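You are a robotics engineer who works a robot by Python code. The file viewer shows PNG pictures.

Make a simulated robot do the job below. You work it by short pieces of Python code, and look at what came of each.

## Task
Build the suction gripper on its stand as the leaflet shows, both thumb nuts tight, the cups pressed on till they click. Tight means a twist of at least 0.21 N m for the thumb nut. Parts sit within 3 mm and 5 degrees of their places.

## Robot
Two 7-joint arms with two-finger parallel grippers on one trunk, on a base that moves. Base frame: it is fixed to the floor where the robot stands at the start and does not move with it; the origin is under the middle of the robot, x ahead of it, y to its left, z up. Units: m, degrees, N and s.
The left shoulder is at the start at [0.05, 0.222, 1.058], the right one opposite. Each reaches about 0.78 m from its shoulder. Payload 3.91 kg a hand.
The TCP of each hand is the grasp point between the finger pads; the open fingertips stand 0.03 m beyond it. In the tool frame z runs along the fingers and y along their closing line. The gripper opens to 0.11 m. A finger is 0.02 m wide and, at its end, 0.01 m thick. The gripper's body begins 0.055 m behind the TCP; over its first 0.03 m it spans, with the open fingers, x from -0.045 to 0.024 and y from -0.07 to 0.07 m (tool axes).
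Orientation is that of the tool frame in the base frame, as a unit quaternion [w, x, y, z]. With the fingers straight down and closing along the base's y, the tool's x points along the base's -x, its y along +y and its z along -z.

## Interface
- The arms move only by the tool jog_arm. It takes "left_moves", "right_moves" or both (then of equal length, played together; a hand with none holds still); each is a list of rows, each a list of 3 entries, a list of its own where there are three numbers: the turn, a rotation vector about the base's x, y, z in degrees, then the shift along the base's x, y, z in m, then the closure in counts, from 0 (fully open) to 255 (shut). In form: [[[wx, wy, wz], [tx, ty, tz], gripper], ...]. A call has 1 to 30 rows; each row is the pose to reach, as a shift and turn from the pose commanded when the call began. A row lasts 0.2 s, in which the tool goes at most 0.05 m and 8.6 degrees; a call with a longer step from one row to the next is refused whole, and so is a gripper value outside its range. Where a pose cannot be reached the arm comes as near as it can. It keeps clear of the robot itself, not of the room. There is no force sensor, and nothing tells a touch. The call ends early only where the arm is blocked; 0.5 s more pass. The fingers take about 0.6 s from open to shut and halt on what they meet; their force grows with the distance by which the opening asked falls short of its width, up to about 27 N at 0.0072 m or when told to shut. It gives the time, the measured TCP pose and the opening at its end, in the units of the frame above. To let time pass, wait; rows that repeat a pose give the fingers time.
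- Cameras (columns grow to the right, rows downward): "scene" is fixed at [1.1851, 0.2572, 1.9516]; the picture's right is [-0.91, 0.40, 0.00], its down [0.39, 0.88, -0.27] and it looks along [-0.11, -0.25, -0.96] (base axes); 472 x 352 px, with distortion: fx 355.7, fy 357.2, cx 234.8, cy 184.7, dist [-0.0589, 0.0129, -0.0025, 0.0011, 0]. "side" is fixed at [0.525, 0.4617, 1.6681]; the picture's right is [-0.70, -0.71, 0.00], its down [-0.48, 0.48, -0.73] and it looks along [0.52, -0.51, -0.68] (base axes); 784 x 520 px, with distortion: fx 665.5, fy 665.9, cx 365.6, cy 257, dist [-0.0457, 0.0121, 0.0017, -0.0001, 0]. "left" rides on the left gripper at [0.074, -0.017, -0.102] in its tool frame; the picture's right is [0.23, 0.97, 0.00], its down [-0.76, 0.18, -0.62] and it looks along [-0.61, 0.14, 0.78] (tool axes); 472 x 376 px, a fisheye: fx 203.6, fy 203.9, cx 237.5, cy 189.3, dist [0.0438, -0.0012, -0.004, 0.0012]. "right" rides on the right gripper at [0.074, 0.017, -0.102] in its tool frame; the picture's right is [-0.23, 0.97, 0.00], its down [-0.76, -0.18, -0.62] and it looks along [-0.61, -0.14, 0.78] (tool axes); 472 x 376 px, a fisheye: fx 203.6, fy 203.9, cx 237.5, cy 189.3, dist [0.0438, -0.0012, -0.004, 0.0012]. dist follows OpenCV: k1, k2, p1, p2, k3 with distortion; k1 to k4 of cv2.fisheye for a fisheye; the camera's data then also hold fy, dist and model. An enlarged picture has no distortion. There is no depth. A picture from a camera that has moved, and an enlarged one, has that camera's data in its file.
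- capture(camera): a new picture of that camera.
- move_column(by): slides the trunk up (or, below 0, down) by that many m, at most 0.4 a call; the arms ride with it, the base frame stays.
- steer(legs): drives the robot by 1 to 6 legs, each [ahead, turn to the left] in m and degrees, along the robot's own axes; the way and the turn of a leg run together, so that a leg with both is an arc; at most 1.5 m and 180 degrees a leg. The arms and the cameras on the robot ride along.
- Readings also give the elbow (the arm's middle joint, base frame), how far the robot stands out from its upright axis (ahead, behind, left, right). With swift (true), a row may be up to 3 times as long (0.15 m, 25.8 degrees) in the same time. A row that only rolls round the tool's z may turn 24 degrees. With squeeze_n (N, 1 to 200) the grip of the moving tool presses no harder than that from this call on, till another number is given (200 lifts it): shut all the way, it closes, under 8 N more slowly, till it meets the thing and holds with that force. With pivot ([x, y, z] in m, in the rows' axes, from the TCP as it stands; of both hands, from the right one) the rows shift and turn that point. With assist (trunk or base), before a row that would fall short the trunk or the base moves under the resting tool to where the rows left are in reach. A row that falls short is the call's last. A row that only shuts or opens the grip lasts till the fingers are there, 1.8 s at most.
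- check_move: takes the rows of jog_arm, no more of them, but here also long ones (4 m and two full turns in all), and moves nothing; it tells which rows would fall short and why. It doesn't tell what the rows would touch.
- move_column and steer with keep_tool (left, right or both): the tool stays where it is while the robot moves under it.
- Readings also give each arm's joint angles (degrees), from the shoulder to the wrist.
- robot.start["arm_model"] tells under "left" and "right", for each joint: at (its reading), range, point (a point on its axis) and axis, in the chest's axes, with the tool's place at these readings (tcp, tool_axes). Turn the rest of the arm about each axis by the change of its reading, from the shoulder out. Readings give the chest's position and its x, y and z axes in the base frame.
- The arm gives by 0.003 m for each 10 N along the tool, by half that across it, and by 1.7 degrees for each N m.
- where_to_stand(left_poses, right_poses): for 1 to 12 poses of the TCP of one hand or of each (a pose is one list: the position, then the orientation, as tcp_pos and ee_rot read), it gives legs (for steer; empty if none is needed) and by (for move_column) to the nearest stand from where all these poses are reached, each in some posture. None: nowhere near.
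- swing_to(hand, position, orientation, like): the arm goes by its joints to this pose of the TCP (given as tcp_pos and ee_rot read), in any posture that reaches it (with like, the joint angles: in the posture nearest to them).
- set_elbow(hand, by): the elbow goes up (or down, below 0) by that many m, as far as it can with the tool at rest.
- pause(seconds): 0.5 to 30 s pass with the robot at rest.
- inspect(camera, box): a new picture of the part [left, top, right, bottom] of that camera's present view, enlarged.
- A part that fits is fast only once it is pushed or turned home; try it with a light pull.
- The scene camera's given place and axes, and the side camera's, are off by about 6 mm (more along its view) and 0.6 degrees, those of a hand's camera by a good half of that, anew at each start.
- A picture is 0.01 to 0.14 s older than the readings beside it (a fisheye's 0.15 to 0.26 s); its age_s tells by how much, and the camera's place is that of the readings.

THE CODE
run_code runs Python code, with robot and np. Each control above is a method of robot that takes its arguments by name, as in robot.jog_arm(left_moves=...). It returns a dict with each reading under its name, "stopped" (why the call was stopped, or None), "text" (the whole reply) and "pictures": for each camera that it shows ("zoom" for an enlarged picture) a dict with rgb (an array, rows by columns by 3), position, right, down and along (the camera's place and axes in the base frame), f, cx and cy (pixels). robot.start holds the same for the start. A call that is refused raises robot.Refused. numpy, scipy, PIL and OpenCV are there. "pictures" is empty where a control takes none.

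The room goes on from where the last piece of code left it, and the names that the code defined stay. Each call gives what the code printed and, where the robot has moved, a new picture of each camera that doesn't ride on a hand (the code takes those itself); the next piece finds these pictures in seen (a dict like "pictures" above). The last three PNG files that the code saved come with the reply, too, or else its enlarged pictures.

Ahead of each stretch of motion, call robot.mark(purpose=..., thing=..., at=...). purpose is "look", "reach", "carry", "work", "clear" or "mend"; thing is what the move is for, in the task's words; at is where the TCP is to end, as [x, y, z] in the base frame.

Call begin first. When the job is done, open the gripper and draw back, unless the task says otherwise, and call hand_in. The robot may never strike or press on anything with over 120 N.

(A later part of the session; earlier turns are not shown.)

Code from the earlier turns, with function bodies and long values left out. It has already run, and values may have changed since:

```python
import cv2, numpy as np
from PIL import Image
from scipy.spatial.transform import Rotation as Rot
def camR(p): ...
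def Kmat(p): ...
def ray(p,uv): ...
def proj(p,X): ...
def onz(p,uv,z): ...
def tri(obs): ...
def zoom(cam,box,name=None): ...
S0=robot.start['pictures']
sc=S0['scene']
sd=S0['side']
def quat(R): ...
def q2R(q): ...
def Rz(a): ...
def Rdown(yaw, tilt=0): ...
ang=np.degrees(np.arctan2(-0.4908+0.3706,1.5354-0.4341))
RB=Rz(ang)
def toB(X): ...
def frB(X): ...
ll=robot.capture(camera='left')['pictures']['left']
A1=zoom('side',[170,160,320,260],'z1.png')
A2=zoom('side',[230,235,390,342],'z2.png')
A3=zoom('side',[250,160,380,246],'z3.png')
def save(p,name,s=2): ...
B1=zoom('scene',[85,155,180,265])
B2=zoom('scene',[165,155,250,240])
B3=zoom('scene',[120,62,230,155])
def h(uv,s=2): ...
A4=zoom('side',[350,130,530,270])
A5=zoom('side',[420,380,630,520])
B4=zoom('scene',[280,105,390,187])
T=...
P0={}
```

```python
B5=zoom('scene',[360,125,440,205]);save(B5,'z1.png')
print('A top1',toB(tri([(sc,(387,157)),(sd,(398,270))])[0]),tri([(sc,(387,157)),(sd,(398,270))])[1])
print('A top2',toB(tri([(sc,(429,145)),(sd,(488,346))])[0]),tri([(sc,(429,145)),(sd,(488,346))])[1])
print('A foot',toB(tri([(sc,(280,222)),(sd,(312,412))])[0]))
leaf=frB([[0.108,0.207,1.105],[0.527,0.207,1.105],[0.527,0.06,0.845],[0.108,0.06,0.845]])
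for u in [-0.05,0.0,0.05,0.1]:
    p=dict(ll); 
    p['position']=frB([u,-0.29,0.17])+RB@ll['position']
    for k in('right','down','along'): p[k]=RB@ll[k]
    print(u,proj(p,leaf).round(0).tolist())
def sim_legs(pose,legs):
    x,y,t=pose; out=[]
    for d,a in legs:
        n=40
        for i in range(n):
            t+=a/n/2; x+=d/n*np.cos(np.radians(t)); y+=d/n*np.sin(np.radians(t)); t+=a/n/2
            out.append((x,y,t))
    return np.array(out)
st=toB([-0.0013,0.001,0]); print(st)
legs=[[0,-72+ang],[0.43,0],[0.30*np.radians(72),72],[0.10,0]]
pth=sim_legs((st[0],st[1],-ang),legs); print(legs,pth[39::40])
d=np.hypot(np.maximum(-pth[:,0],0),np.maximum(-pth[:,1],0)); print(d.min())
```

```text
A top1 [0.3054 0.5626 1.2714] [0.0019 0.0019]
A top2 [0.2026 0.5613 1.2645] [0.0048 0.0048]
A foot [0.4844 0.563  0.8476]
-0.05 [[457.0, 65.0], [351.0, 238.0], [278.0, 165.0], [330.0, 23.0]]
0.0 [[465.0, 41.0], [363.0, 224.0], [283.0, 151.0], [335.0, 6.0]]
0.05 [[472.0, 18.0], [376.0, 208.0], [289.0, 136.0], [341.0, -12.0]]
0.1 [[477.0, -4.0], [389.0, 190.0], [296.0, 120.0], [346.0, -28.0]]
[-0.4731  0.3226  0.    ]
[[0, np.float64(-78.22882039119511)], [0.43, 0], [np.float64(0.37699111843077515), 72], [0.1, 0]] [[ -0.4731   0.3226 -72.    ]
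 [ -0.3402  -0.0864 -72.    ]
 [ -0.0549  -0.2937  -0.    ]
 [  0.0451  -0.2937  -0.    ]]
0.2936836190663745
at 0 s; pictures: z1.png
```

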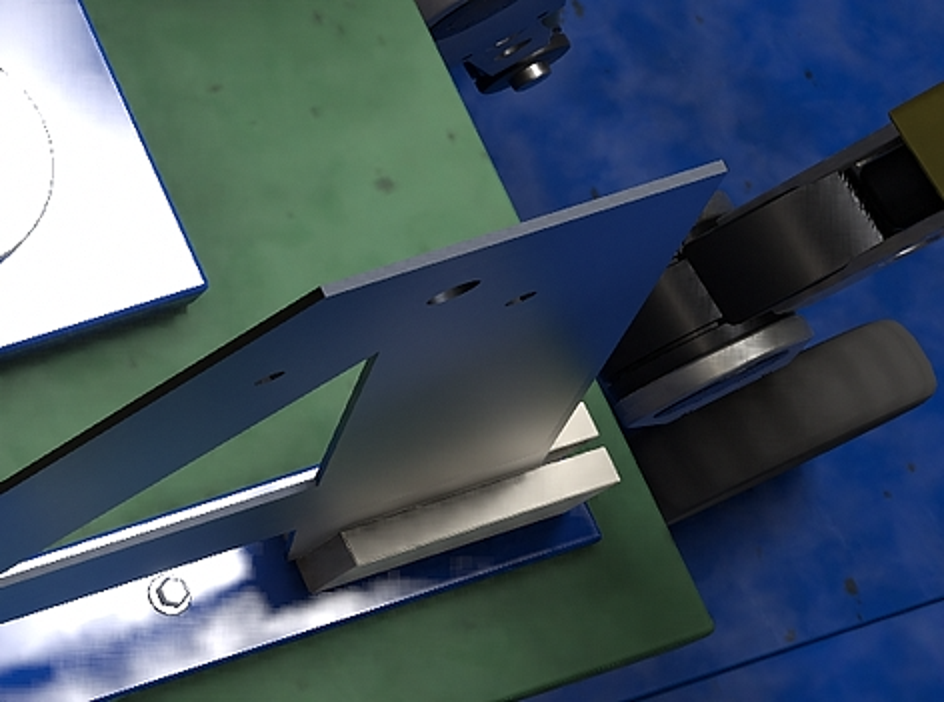

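```python
def show(r,keys=('left_tcp_pos','left_ee_rot','left_opening','left_joint angles','left_elbow','robot x, y, heading','chest position','stands out','trunk travel left (down, up)')):
    print('t',r['time_s'],'stopped',r['stopped'])
    for k in keys: print(' ',k,r.get(k))
    b=r['robot x, y, heading']; print('  baseB',toB([b[0],b[1],0])[:2],round(b[2]-ang,2),'tcpB',toB(r['left_tcp_pos']),'elbowB',toB(r['left_elbow']))
robot.mark(purpose='look',thing='leaflet',at=frB([0.33,-0.12,1.265]).round(3).tolist())
r=robot.move_column(by=0.17); show(r)
r=robot.steer(legs=[[0,-78.2],[0.435,0],[0.377,72]]); show(r); print(r['text'])
last=r
p=robot.capture(camera='left')['pictures']['left']; save(p,'l.png')
```

```text
t 2.7 stopped None
  left_tcp_pos [0.3649, 0.1737, 1.264]
  left_ee_rot [0.001, -0.001, 1.0, 0.0]
  left_opening 0.1097
  left_joint angles [113.3, 42.4, -73.8, 104.2, -63.3, 115.1, -109.6]
  left_elbow [0.261, 0.4082, 1.3263]
  robot x, y, heading [-0.0013, 0.001, -0.0]
  chest position [0.0003, 0.0, 1.2275]
  stands out [0.41, 0.293, 0.476, 0.442]
  trunk travel left (down, up) [-0.47, 0.012]
  baseB [-0.4731  0.3226] 6.23 tcpB [-0.1278  0.534   1.264 ] elbowB [-0.2565  0.7558  1.3263]
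t 12.2 stopped None
  left_tcp_pos [0.7182, -0.5516, 1.2654]
  left_ee_rot [0.001, 0.066, 0.998, 0.0]
  left_opening 0.1097
  left_joint angles [113.2, 42.4, -73.7, 104.1, -63.3, 115.2, -109.6]
  left_elbow [0.6464, -0.3033, 1.324]
  robot x, y, heading [0.3325, -0.6777, -7.2]
  chest position [0.3347, -0.6745, 1.2266]
  stands out [0.41, 0.293, 0.476, 0.442]
  trunk travel left (down, up) [-0.47, 0.013]
  baseB [-0.0676 -0.3159] -0.97 tcpB [ 0.3021 -0.1487  1.2654] elbowB [0.2038 0.0903 1.324 ]
time_s: 12.2
left_tcp_pos: [0.7182, -0.5516, 1.2654]
left_ee_rot: [0.001, 0.066, 0.998, 0.0]
left_opening: 0.1097
left_joint angles: [113.2, 42.4, -73.7, 104.1, -63.3, 115.2, -109.6]
left_elbow: [0.6464, -0.3033, 1.324]
right_tcp_pos: [0.6258, -0.8532, 1.3576]
right_ee_rot: [0.0, 0.066, 0.998, 0.0]
right_opening: 0.1099
right_joint angles: [136.0, 35.4, -83.8, 95.9, -45.5, 115.2, -106.9]
right_elbow: [0.5075, -1.0796, 1.4139]
trunk travel left (down, up): [-0.47, 0.013]
robot x, y, heading: [0.3325, -0.6777, -7.2]
stands out: [0.41, 0.293, 0.476, 0.442]
chest position: [0.3347, -0.6745, 1.2266]
chest axes: [[0.9913, -0.1314, -0.0003], [0.1314, 0.9913, -0.0001], [0.0004, 0.0001, 1.0]]
cut short: leg 3
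at 12 s; pictures: scene, side, l.png
```

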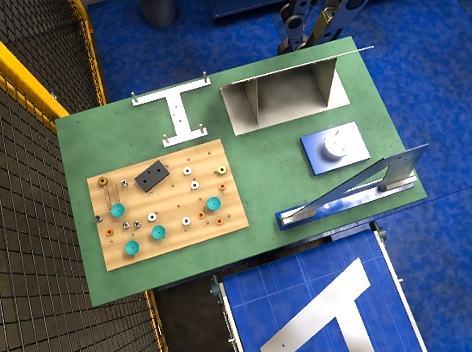

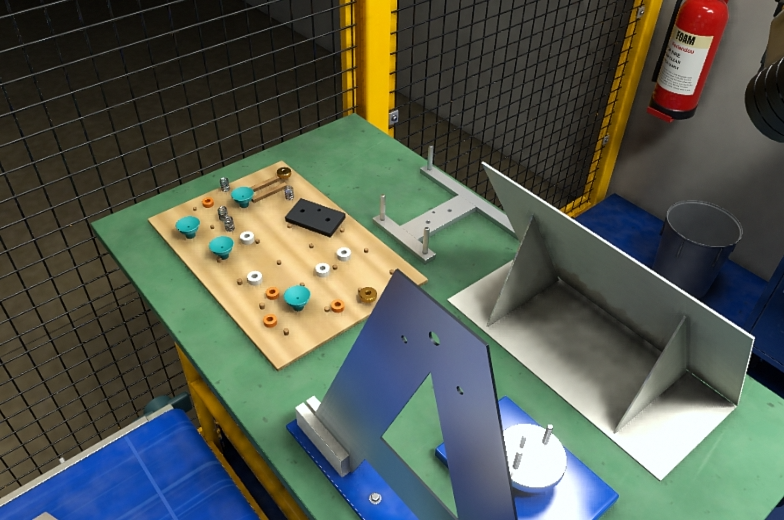

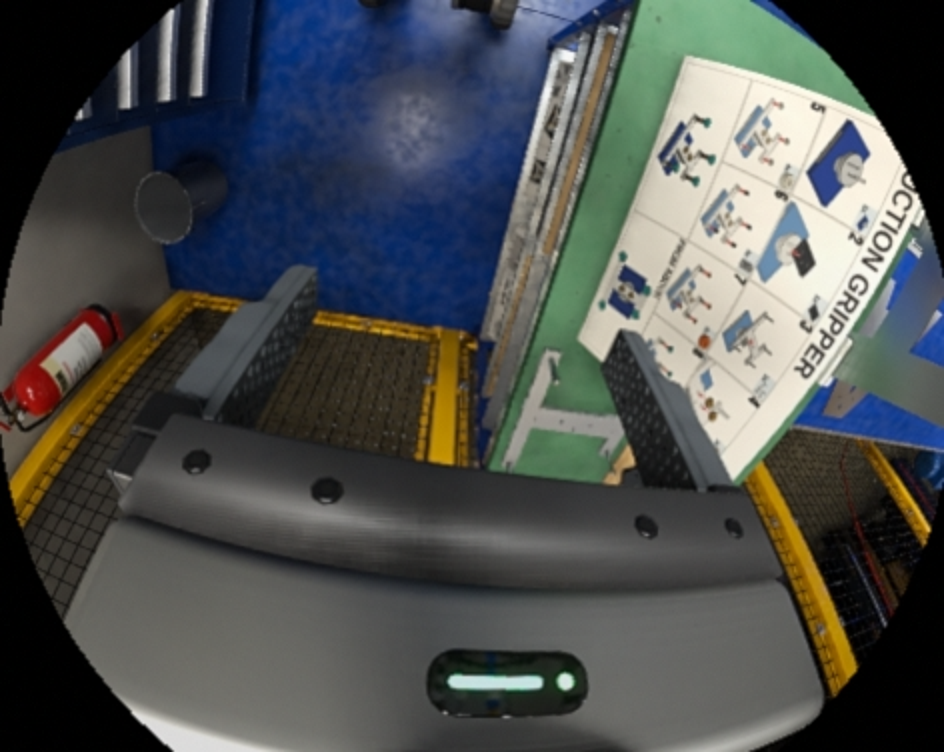

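```python
def sample(p,X):
    sh=X.shape[:-1]; uv=proj(p,X.reshape(-1,3)).astype(np.float32).reshape(*sh,2)
    return cv2.remap(p['rgb'],uv[...,0],uv[...,1],cv2.INTER_CUBIC,borderValue=(0,0,0)),uv
TL,TR,BR,BL=frB([[0.108,0.207,1.105],[0.527,0.207,1.105],[0.527,0.06,0.845],[0.108,0.06,0.845]])
def leafgrid(a0,a1,b0,b1,W,H):
    a=np.linspace(a0,a1,W)[None,:,None]; b=np.linspace(b0,b1,H)[:,None,None]
    return TL+a*(TR-TL)+b*(BL-TL)
def mosaic(cam,X,nx,ny,base=None):
    base=base or robot.capture(camera=cam)['pictures'][cam]
    out,_=sample(base,X); H,W=X.shape[:2]
    for i in range(ny):
        for j in range(nx):
            sl=(slice(i*H//ny,(i+1)*H//ny),slice(j*W//nx,(j+1)*W//nx)); Xs=X[sl]
            uv=proj(base,Xs[::4,::4].reshape(-1,3)); lo=uv.min(0)-4; hi=uv.max(0)+4
            hh,ww=base['rgb'].shape[:2]
            box=[max(0,lo[0]),max(0,lo[1]),min(ww,hi[0]),min(hh,hi[1])]
            if box[2]-box[0]<8 or box[3]-box[1]<8: continue
            try: z=zoom(cam,box)
            except Exception as e: print(e); continue
            im,uv=sample(z,Xs); zh,zw=z['rgb'].shape[:2]
            ok=(uv[...,0]>1)&(uv[...,0]<zw-2)&(uv[...,1]>1)&(uv[...,1]<zh-2)
            out[sl][ok]=im[ok]
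    return out
X=leafgrid(-0.05,1.05,-0.08,1.08,1500,1120)
M=mosaic('left',X,5,4); Image.fromarray(M).save('leaf.png')
```

```text
at 12 s; pictures: leaf.png
```

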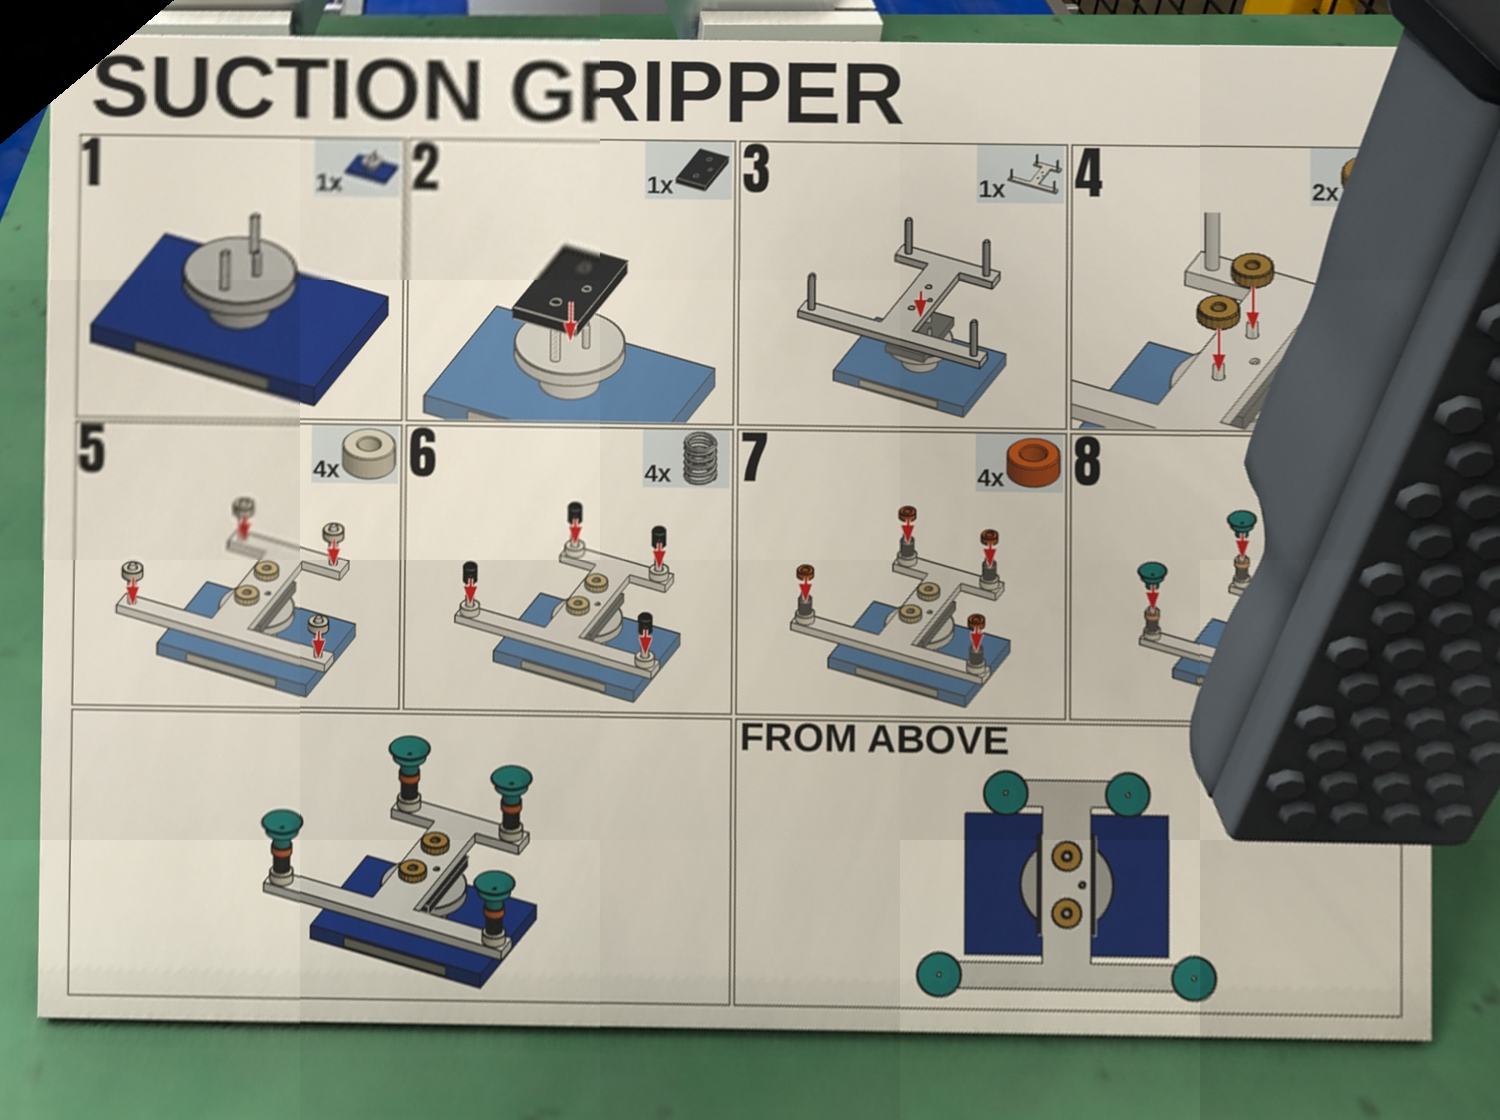

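```python
for z in (0.15,0.2,0.25):
    print(z,onz(B5,h((800,470)),z),onz(B5,h((800,352)),z))
a=zoom('left',[170,0,330,70]);save(a,'z1.png')
b=zoom('scene',[260,0,380,70]);save(b,'z2.png')
c=zoom('right',[200,0,440,120]);save(c,'z3.png')
AM=robot.start['arm_model']['left']
q0=np.radians(AM['at']); PT=np.array(AM['point']); AX=np.array(AM['axis']); AX/=np.linalg.norm(AX,axis=1)[:,None]
LIM=np.radians(AM['range']); TCP0=np.array(AM['tcp']); TR0=np.array(AM['tool_axes']).T
def fk(q):
    R=np.eye(3); t=np.zeros(3); pts=[];axs=[]
    for i in range(7):
        p=R@PT[i]+t; a=R@AX[i]; pts.append(p); axs.append(a)
        Ri=Rot.from_rotvec(a*(q[i]-q0[i])).as_matrix(); R=Ri@R; t=Ri@(t-p)+p
    return R@TCP0+t,R@TR0,np.array(pts),np.array(axs)
def jac(q):
    p,R,pts,axs=fk(q); J=np.r_[np.cross(axs,p-pts).T,axs.T]; return p,R,pts,J
def ik(q,pt,Rt,it=60):
    q=q.copy()
    for _ in range(it):
        p,R,pts,J=jac(q); e=np.r_[pt-p,Rot.from_matrix(Rt@R.T).as_rotvec()]
        if np.linalg.norm(e)<1e-5: break
        dq=J.T@np.linalg.solve(J@J.T+1e-5*np.eye(6),e); dq*=min(1,0.2/np.abs(dq).max())
        q=np.clip(q+dq,LIM[:,0],LIM[:,1])
    return q,np.linalg.norm(e)
print(fk(np.zeros(7))[:3])
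print(fk(np.radians(last['left_joint angles']))[0])
```

```text
0.15 [-0.0225  0.2077  0.15  ] [-0.064   0.1431  0.15  ]
0.2 [0.011  0.2091 0.2   ] [-0.0293  0.1462  0.2   ]
0.25 [0.0446 0.2105 0.25  ] [0.0054 0.1494 0.25  ]
(array([ 0.0498,  0.2222, -0.7755]), array([[-1.    ,  0.    , -0.0001],
       [ 0.    ,  1.    , -0.0001],
       [ 0.0001, -0.0001, -1.    ]]), array([[ 0.05  ,  0.1578,  0.    ],
       [ 0.05  ,  0.2222,  0.    ],
       [ 0.05  ,  0.2222, -0.0893],
       [ 0.07  ,  0.2222, -0.2976],
       [ 0.0499,  0.2222, -0.3897],
       [ 0.0499,  0.2222, -0.5855],
       [ 0.0498,  0.2222, -0.6405]]))
[0.3651 0.173  0.0378]
at 12 s; pictures: z1.png, z2.png, z3.png
```

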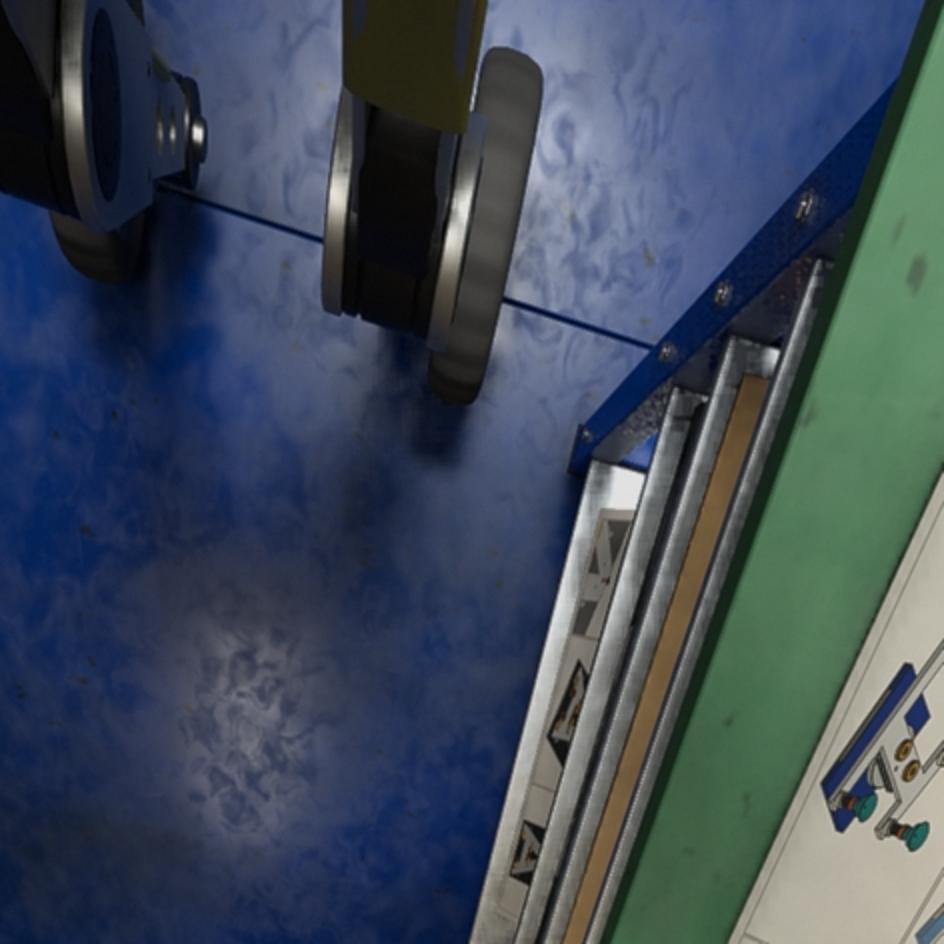

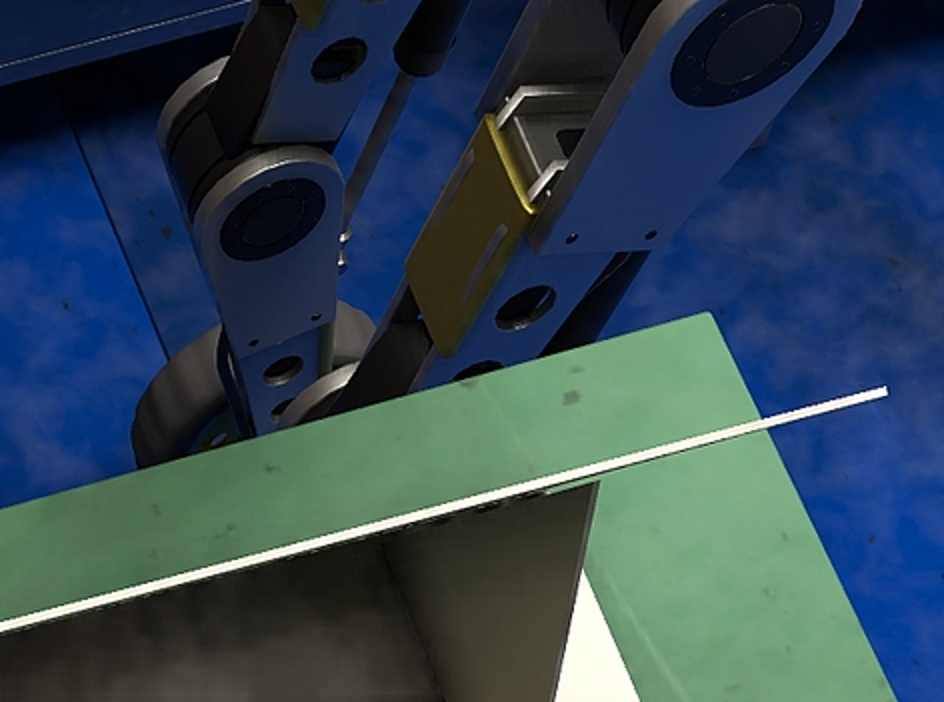

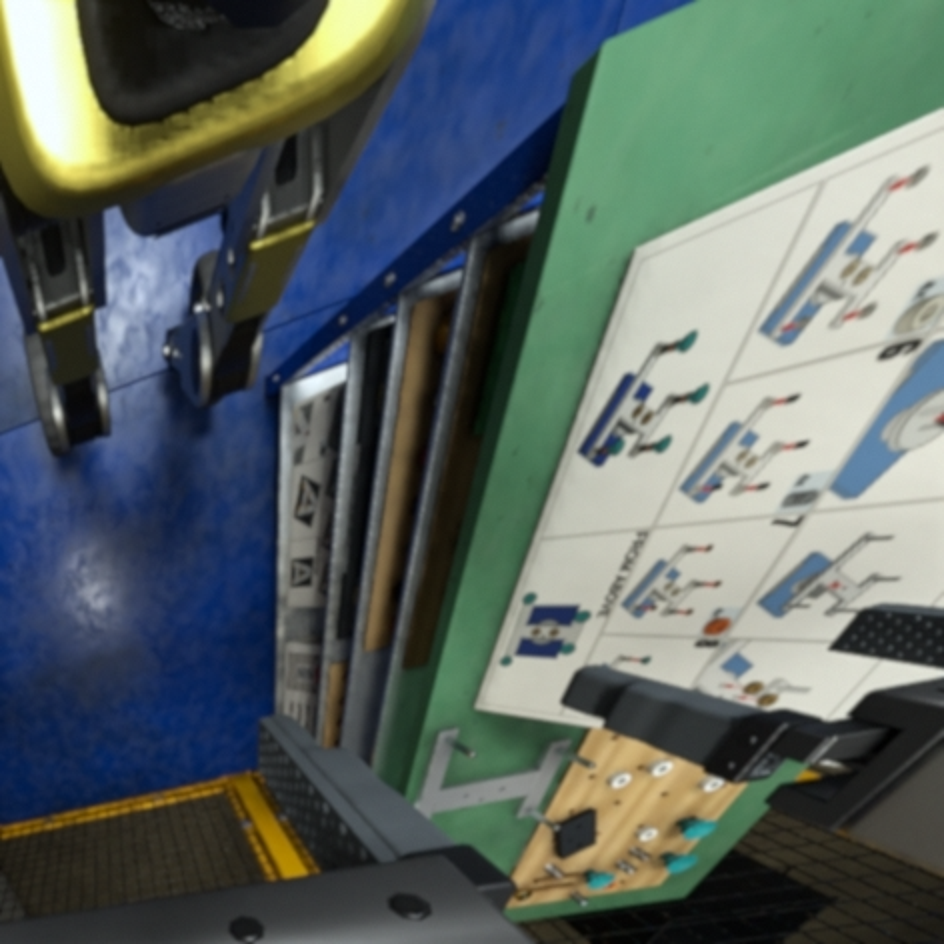

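```python
print('tire',toB(onz(a,h((530,200)),0.2)),'shelf',toB(onz(a,h((560,600)),0.1)),toB(onz(a,h((572,470)),0.0)),'edge',toB(onz(a,h((720,640)),0.84)))
rr=robot.capture(camera='left'); print(rr.keys())
pl=rr['pictures']['left']
Rt=q2R(last['left_ee_rot']); pt=np.array(last['left_tcp_pos'])
print('cam in tool',(pl['position']-pt)@Rt,(camR(pl)@Rt))
print('cam in tool0',(S0['left']['position']-robot.start['left_tcp_pos'])@q2R(robot.start['left_ee_rot']),camR(S0['left'])@q2R(robot.start['left_ee_rot']))
CP=np.array([0.074,-0.017,-0.102]); CR=np.array([[0.2272,0.9738,0],[-0.7623,0.1778,-0.6223],[-0.606,0.1414,0.7828]])
F1=zoom('left',[85,120,185,220]); F2=zoom('left',[285,150,385,250])
def draw(p,pts,name,s=2,col=(255,0,0),r=3):
    im=cv2.resize(p['rgb'],None,fx=s,fy=s,interpolation=cv2.INTER_CUBIC)
    for u in np.atleast_2d(proj(p,pts)):
        cv2.circle(im,(int(round(((u[0]+.5)*s-.5)*16)),int(round(((u[1]+.5)*s-.5)*16))),int(r*16),col,1,cv2.LINE_AA,4)
    Image.fromarray(im).save(name)
o=last['left_opening']/2
fp=np.array([[x,s*o,z] for x in(-.01,0,.01) for s in(-1,1) for z in (0.03,0.02,0.01,0,-0.01,-0.02,-0.03)])
draw(F1,pt+fp@Rt.T,'z1.png');draw(F2,pt+fp@Rt.T,'z2.png')
```

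```text
tire [-0.1003 -0.1068  0.2   ] shelf [0.1402 0.0217 0.1   ] [0.0202 0.0117 0.    ] edge [ 0.1899 -0.0034  0.84  ]
dict_keys(['stopped', 'text', 'taken', 'pictures'])
cam in tool [ 0.073  -0.0164 -0.1024] [[ 0.2273  0.9738  0.0012]
 [-0.7627  0.1788 -0.6215]
 [-0.6054  0.1405  0.7834]]
cam in tool0 [ 0.0746 -0.017  -0.1015] [[ 0.2257  0.9742 -0.0003]
 [-0.7629  0.1767 -0.622 ]
 [-0.6058  0.1406  0.7831]]
at 12 s; pictures: z1.png, z2.png
```

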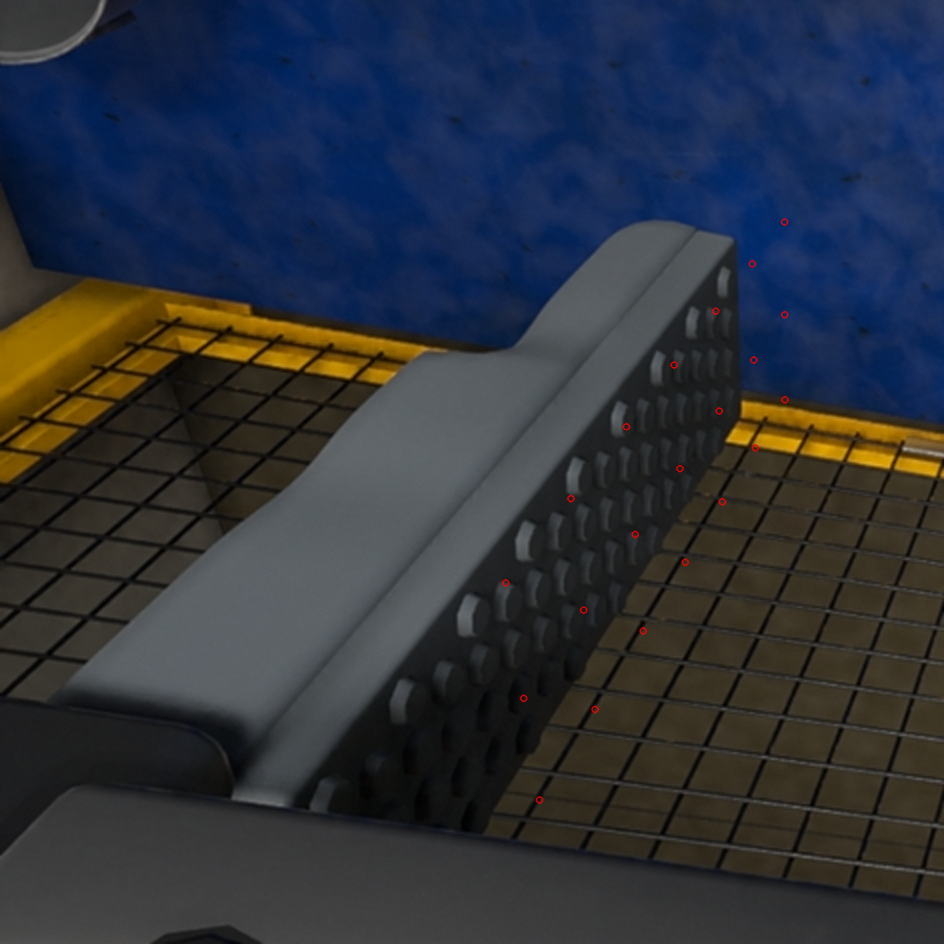

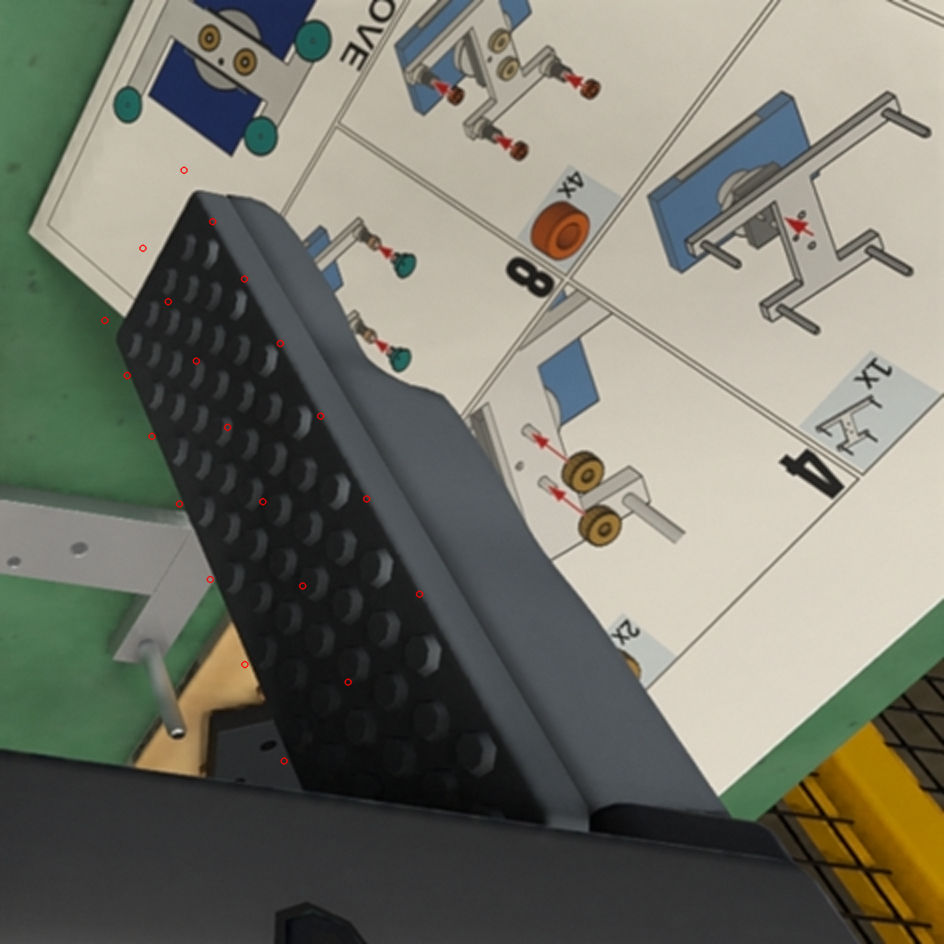

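```python
from scipy.optimize import least_squares
from scipy.spatial.transform import Slerp
FING=[(F1,h((734,239)),(+1,-1),0.1097),(F1,h((741,413)),(-1,-1),0.1097),(F2,h((197,191)),(+1,1),0.1097),(F2,h((117,340)),(-1,1),0.1097)]
def baseB(r=None):
    r=r or last; b=r['robot x, y, heading']; c=r['chest position']; ax=np.array(r['chest axes'])
    hd=np.degrees(np.arctan2(ax[0][1],ax[0][0]))
    p=toB([b[0],b[1],0]); return np.array([p[0],p[1],b[2]-ang])
def plan2(u,v,hd=0):
    s=baseB()
    def f(x):
        e=sim_legs(s,[[x[0],x[1]],[x[0],x[2]]])[-1]; return [e[0]-u,e[1]-v,(e[2]-hd)/100]
    x=least_squares(f,[(u-s[0])/2,0,0]).x
    return [[round(float(x[0]),4),round(float(x[1]),2)],[round(float(x[0]),4),round(float(x[2]),2)]]
legs=plan2(0.53,-0.270,0); print(legs)
robot.mark(purpose='reach',thing='black block',at=frB([0.831,0.306,0.885]).round(3).tolist())
r=robot.steer(legs=legs); show(r); print(r['text'].split('\n')[-1]); last=r
p=robot.capture(camera='left')['pictures']['left']; save(p,'l.png')
```

```text
[[0.3001, 10.24], [0.3001, -9.27]]
t 16.2 stopped None
  left_tcp_pos [1.3178, -0.5616, 1.2663]
  left_ee_rot [0.001, 0.052, 0.999, 0.0]
  left_opening 0.1097
  left_joint angles [113.2, 42.4, -73.7, 104.1, -63.3, 115.2, -109.6]
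  left_elbow [1.2378, -0.3155, 1.3237]
  robot x, y, heading [0.9373, -0.6959, -6.0]
  chest position [0.937, -0.6958, 1.2288]
  stands out [0.41, 0.293, 0.476, 0.442]
  trunk travel left (down, up) [-0.47, 0.013]
  baseB [ 0.5356 -0.2684] 0.23 tcpB [ 0.8993 -0.0936  1.2663] elbowB [0.793  0.1424 1.3237]
chest axes: [[0.9945, -0.1052, -0.0004], [0.1052, 0.9945, -0.0001], [0.0004, 0.0, 1.0]]
at 16 s; pictures: scene, side, l.png
```

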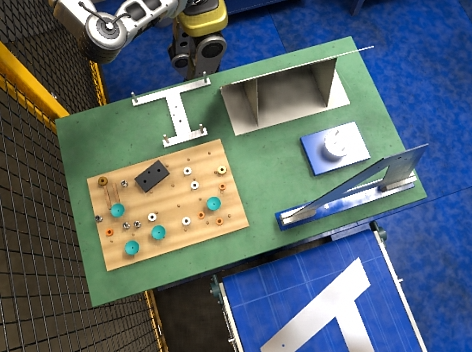

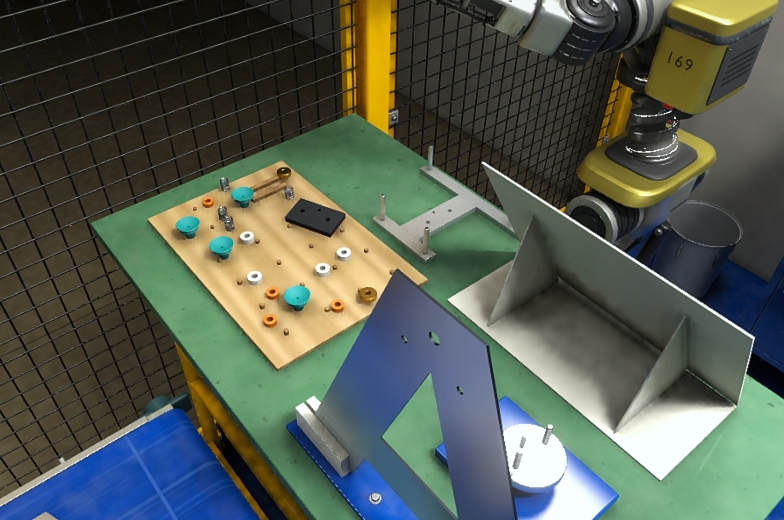

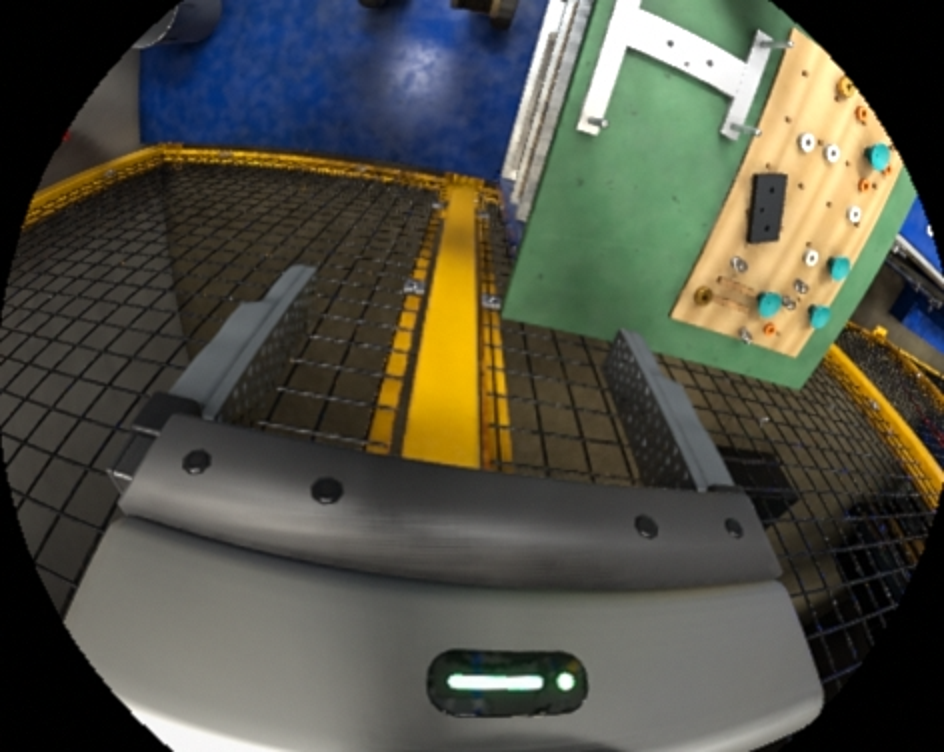

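```python
from scipy.ndimage import gaussian_filter, map_coordinates
import os,glob
def cap(cam): return robot.capture(camera=cam)['pictures'][cam]
def zoomat(cam,base,X,rad):
    X=np.array(X,float); d=X-base['position']; d/=np.linalg.norm(d); e1=np.cross(d,[0.3,0.2,1]); e1/=np.linalg.norm(e1); e2=np.cross(d,e1)
    t=np.linspace(0,2*np.pi,16); uv=proj(base,X+rad*(np.cos(t)[:,None]*e1+np.sin(t)[:,None]*e2))
    lo=np.floor(uv.min(0));hi=np.ceil(uv.max(0)); H,W=base['rgb'].shape[:2]
    c=(lo+hi)/2; hw=np.maximum((hi-lo)/2,[W/12,W/12 if cam in('left','right') else H/12])
    lo=c-hw;hi=c+hw
    lo=np.maximum(lo,0);hi=np.minimum(hi,[W,H])
    return zoom(cam,[lo[0],lo[1],hi[0],hi[1]])
def topview(p,C,half,n=300,R=None):
    R=RB if R is None else R
    g=np.linspace(-half,half,n); X=np.array(C)+g[None,:,None]*R[:,0]-g[:,None,None]*R[:,1]
    return sample(p,X)[0]
def fitcircle(p,C,rad,search=0.006,win=0.0008,R=None,arc=None,freer=True,pol=0):
    # fits a circle lying in the plane through C (normal R[:,2]); returns centre, radius, rms, picture
    R=RB if R is None else R
    half=rad+search+0.003; res=0.0001 if half<0.03 else 0.00015; n=int(2*half/res)+1; res=2*half/(n-1)
    im=topview(p,C,half,n,R); f=gaussian_filter(im.astype(float),(1.5,1.5,0))
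    gy,gx=np.gradient(f,axis=(0,1)); c0=(n-1)/2
    th=np.radians(np.arange(0,360,4.) if arc is None else np.arange(arc[0],arc[1],3.)); cs,sn=np.cos(th),-np.sin(th)
    def score(cx,cy,r):
        x=np.clip(np.round(cx[...,None]+r*cs).astype(int),0,n-1); y=np.clip(np.round(cy[...,None]+r*sn).astype(int),0,n-1)
        g=gx[y,x]*cs[:,None]+gy[y,x]*sn[:,None]
        m=np.linalg.norm(g,axis=-1) if pol==0 else np.maximum(pol*g.mean(-1),0)
        return np.sqrt(m).mean(-1)
    s=np.arange(-search,search+1e-9,0.0002)/res; CX,CY=np.meshgrid(c0+s,c0+s); best=None
    for r in (np.array([0.94,0.97,1,1.03,1.06]) if freer else np.array([1.]))*rad/res:
        S=score(CX,CY,r); i=np.unravel_index(S.argmax(),S.shape)
        if best is None or S[i]>best[0]: best=(S[i],CX[i],CY[i],r)
    x=np.array(best[1:])
    for it in range(3):
        w=(win if it==0 else win*0.6)/res; t=np.linspace(-w,w,41)
        XX=x[0]+(x[2]+t[None])*cs[:,None]; YY=x[1]+(x[2]+t[None])*sn[:,None]
        g=np.stack([map_coordinates(gx[...,k],[YY,XX],order=1)*cs[:,None]+map_coordinates(gy[...,k],[YY,XX],order=1)*sn[:,None] for k in range(3)],-1)
        m=np.linalg.norm(g,axis=-1) if pol==0 else np.maximum(pol*g.mean(-1),0)
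        j=m.argmax(1); ok=(j>0)&(j<40); ar=np.arange(len(j)); ex=XX[ar,j][ok]; ey=YY[ar,j][ok]; ww=np.sqrt(np.minimum(m[ar,j][ok]/(np.median(m[ar,j])+1e-9),1))
        if ok.sum()<8: break
        if freer: x=least_squares(lambda x:ww*(np.hypot(ex-x[0],ey-x[1])-x[2]),x,loss='cauchy',f_scale=1.0).x
        else: x[:2]=least_squares(lambda y:ww*(np.hypot(ex-y[0],ey-y[1])-x[2]),x[:2],loss='cauchy',f_scale=1.0).x
    e=np.median(np.abs(np.hypot(ex-x[0],ey-x[1])-x[2]))*res if ok.sum() else 1
    k=240/n; vis=cv2.resize(im,(240,240),interpolation=cv2.INTER_AREA)
    for a_ in th[::3]: cv2.circle(vis,(int(((x[0]+x[2]*np.cos(a_)+.5)*k-.5)*16),int(((x[1]-x[2]*np.sin(a_)+.5)*k-.5)*16)),10,(255,0,0),-1,cv2.LINE_AA,4)
    return np.array(C)+(x[0]-c0)*res*R[:,0]-(x[1]-c0)*res*R[:,1],x[2]*res,e,vis
def sheet(ims,name,cols=6,labels=None):
    ims=[i.copy() for i in ims]
    if labels:
        for i,l in zip(ims,labels): cv2.putText(i,l,(3,14),cv2.FONT_HERSHEY_SIMPLEX,0.45,(255,255,0),1,cv2.LINE_AA)
    while len(ims)%cols: ims.append(np.zeros_like(ims[0]))
    Image.fromarray(np.vstack([np.hstack(ims[i:i+cols]) for i in range(0,len(ims),cols)])).save(name)
RAD=dict(nut=0.0045,spr=0.008,cup=0.0215,org=0.005,wht=0.005,blkH1=0.0047,blkH2=0.0047,blkHd=0.0037,frH1=0.0047,frH2=0.0047,frHd=0.0037)
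names=[k for k in P0 if k[:3] in('cup','org','wht') or k in RAD]
VIEWS={}; OBS=[]
def addview(vid,cam,p): VIEWS[vid]=dict(cam=cam,pos=np.array(p['position']),R=camR(p),pic=p)
def addobs(vid,name,X,w=1.0):
    v=VIEWS[vid]; d=np.array(X)-v['pos']; d/=np.linalg.norm(d)
    OBS[:]=[o for o in OBS if not(o[0]==vid and o[1]==name)]; OBS.append((vid,name,d,w))
for vid,cam in [('scene','scene'),('side','side'),('h1','left')]:
    base=cap(cam); addview(vid,cam,base); ims=[];lab=[]
    for k in names:
        rad=RAD.get(k,RAD.get(k[:3])); z=zoomat(cam,base,P0[k],0.035)
        C,r_,e,vis=fitcircle(z,P0[k],rad,search=0.006 if cam!='left' else 0.012)
        addobs(vid,k,C); ims.append(vis); lab.append('%s r%.2f e%.2f'%(k,r_*1e3,e*1e3))
    sheet(ims,vid+'.png',6,lab)
```

```text
at 16 s; pictures: scene.png, side.png, h1.png
```

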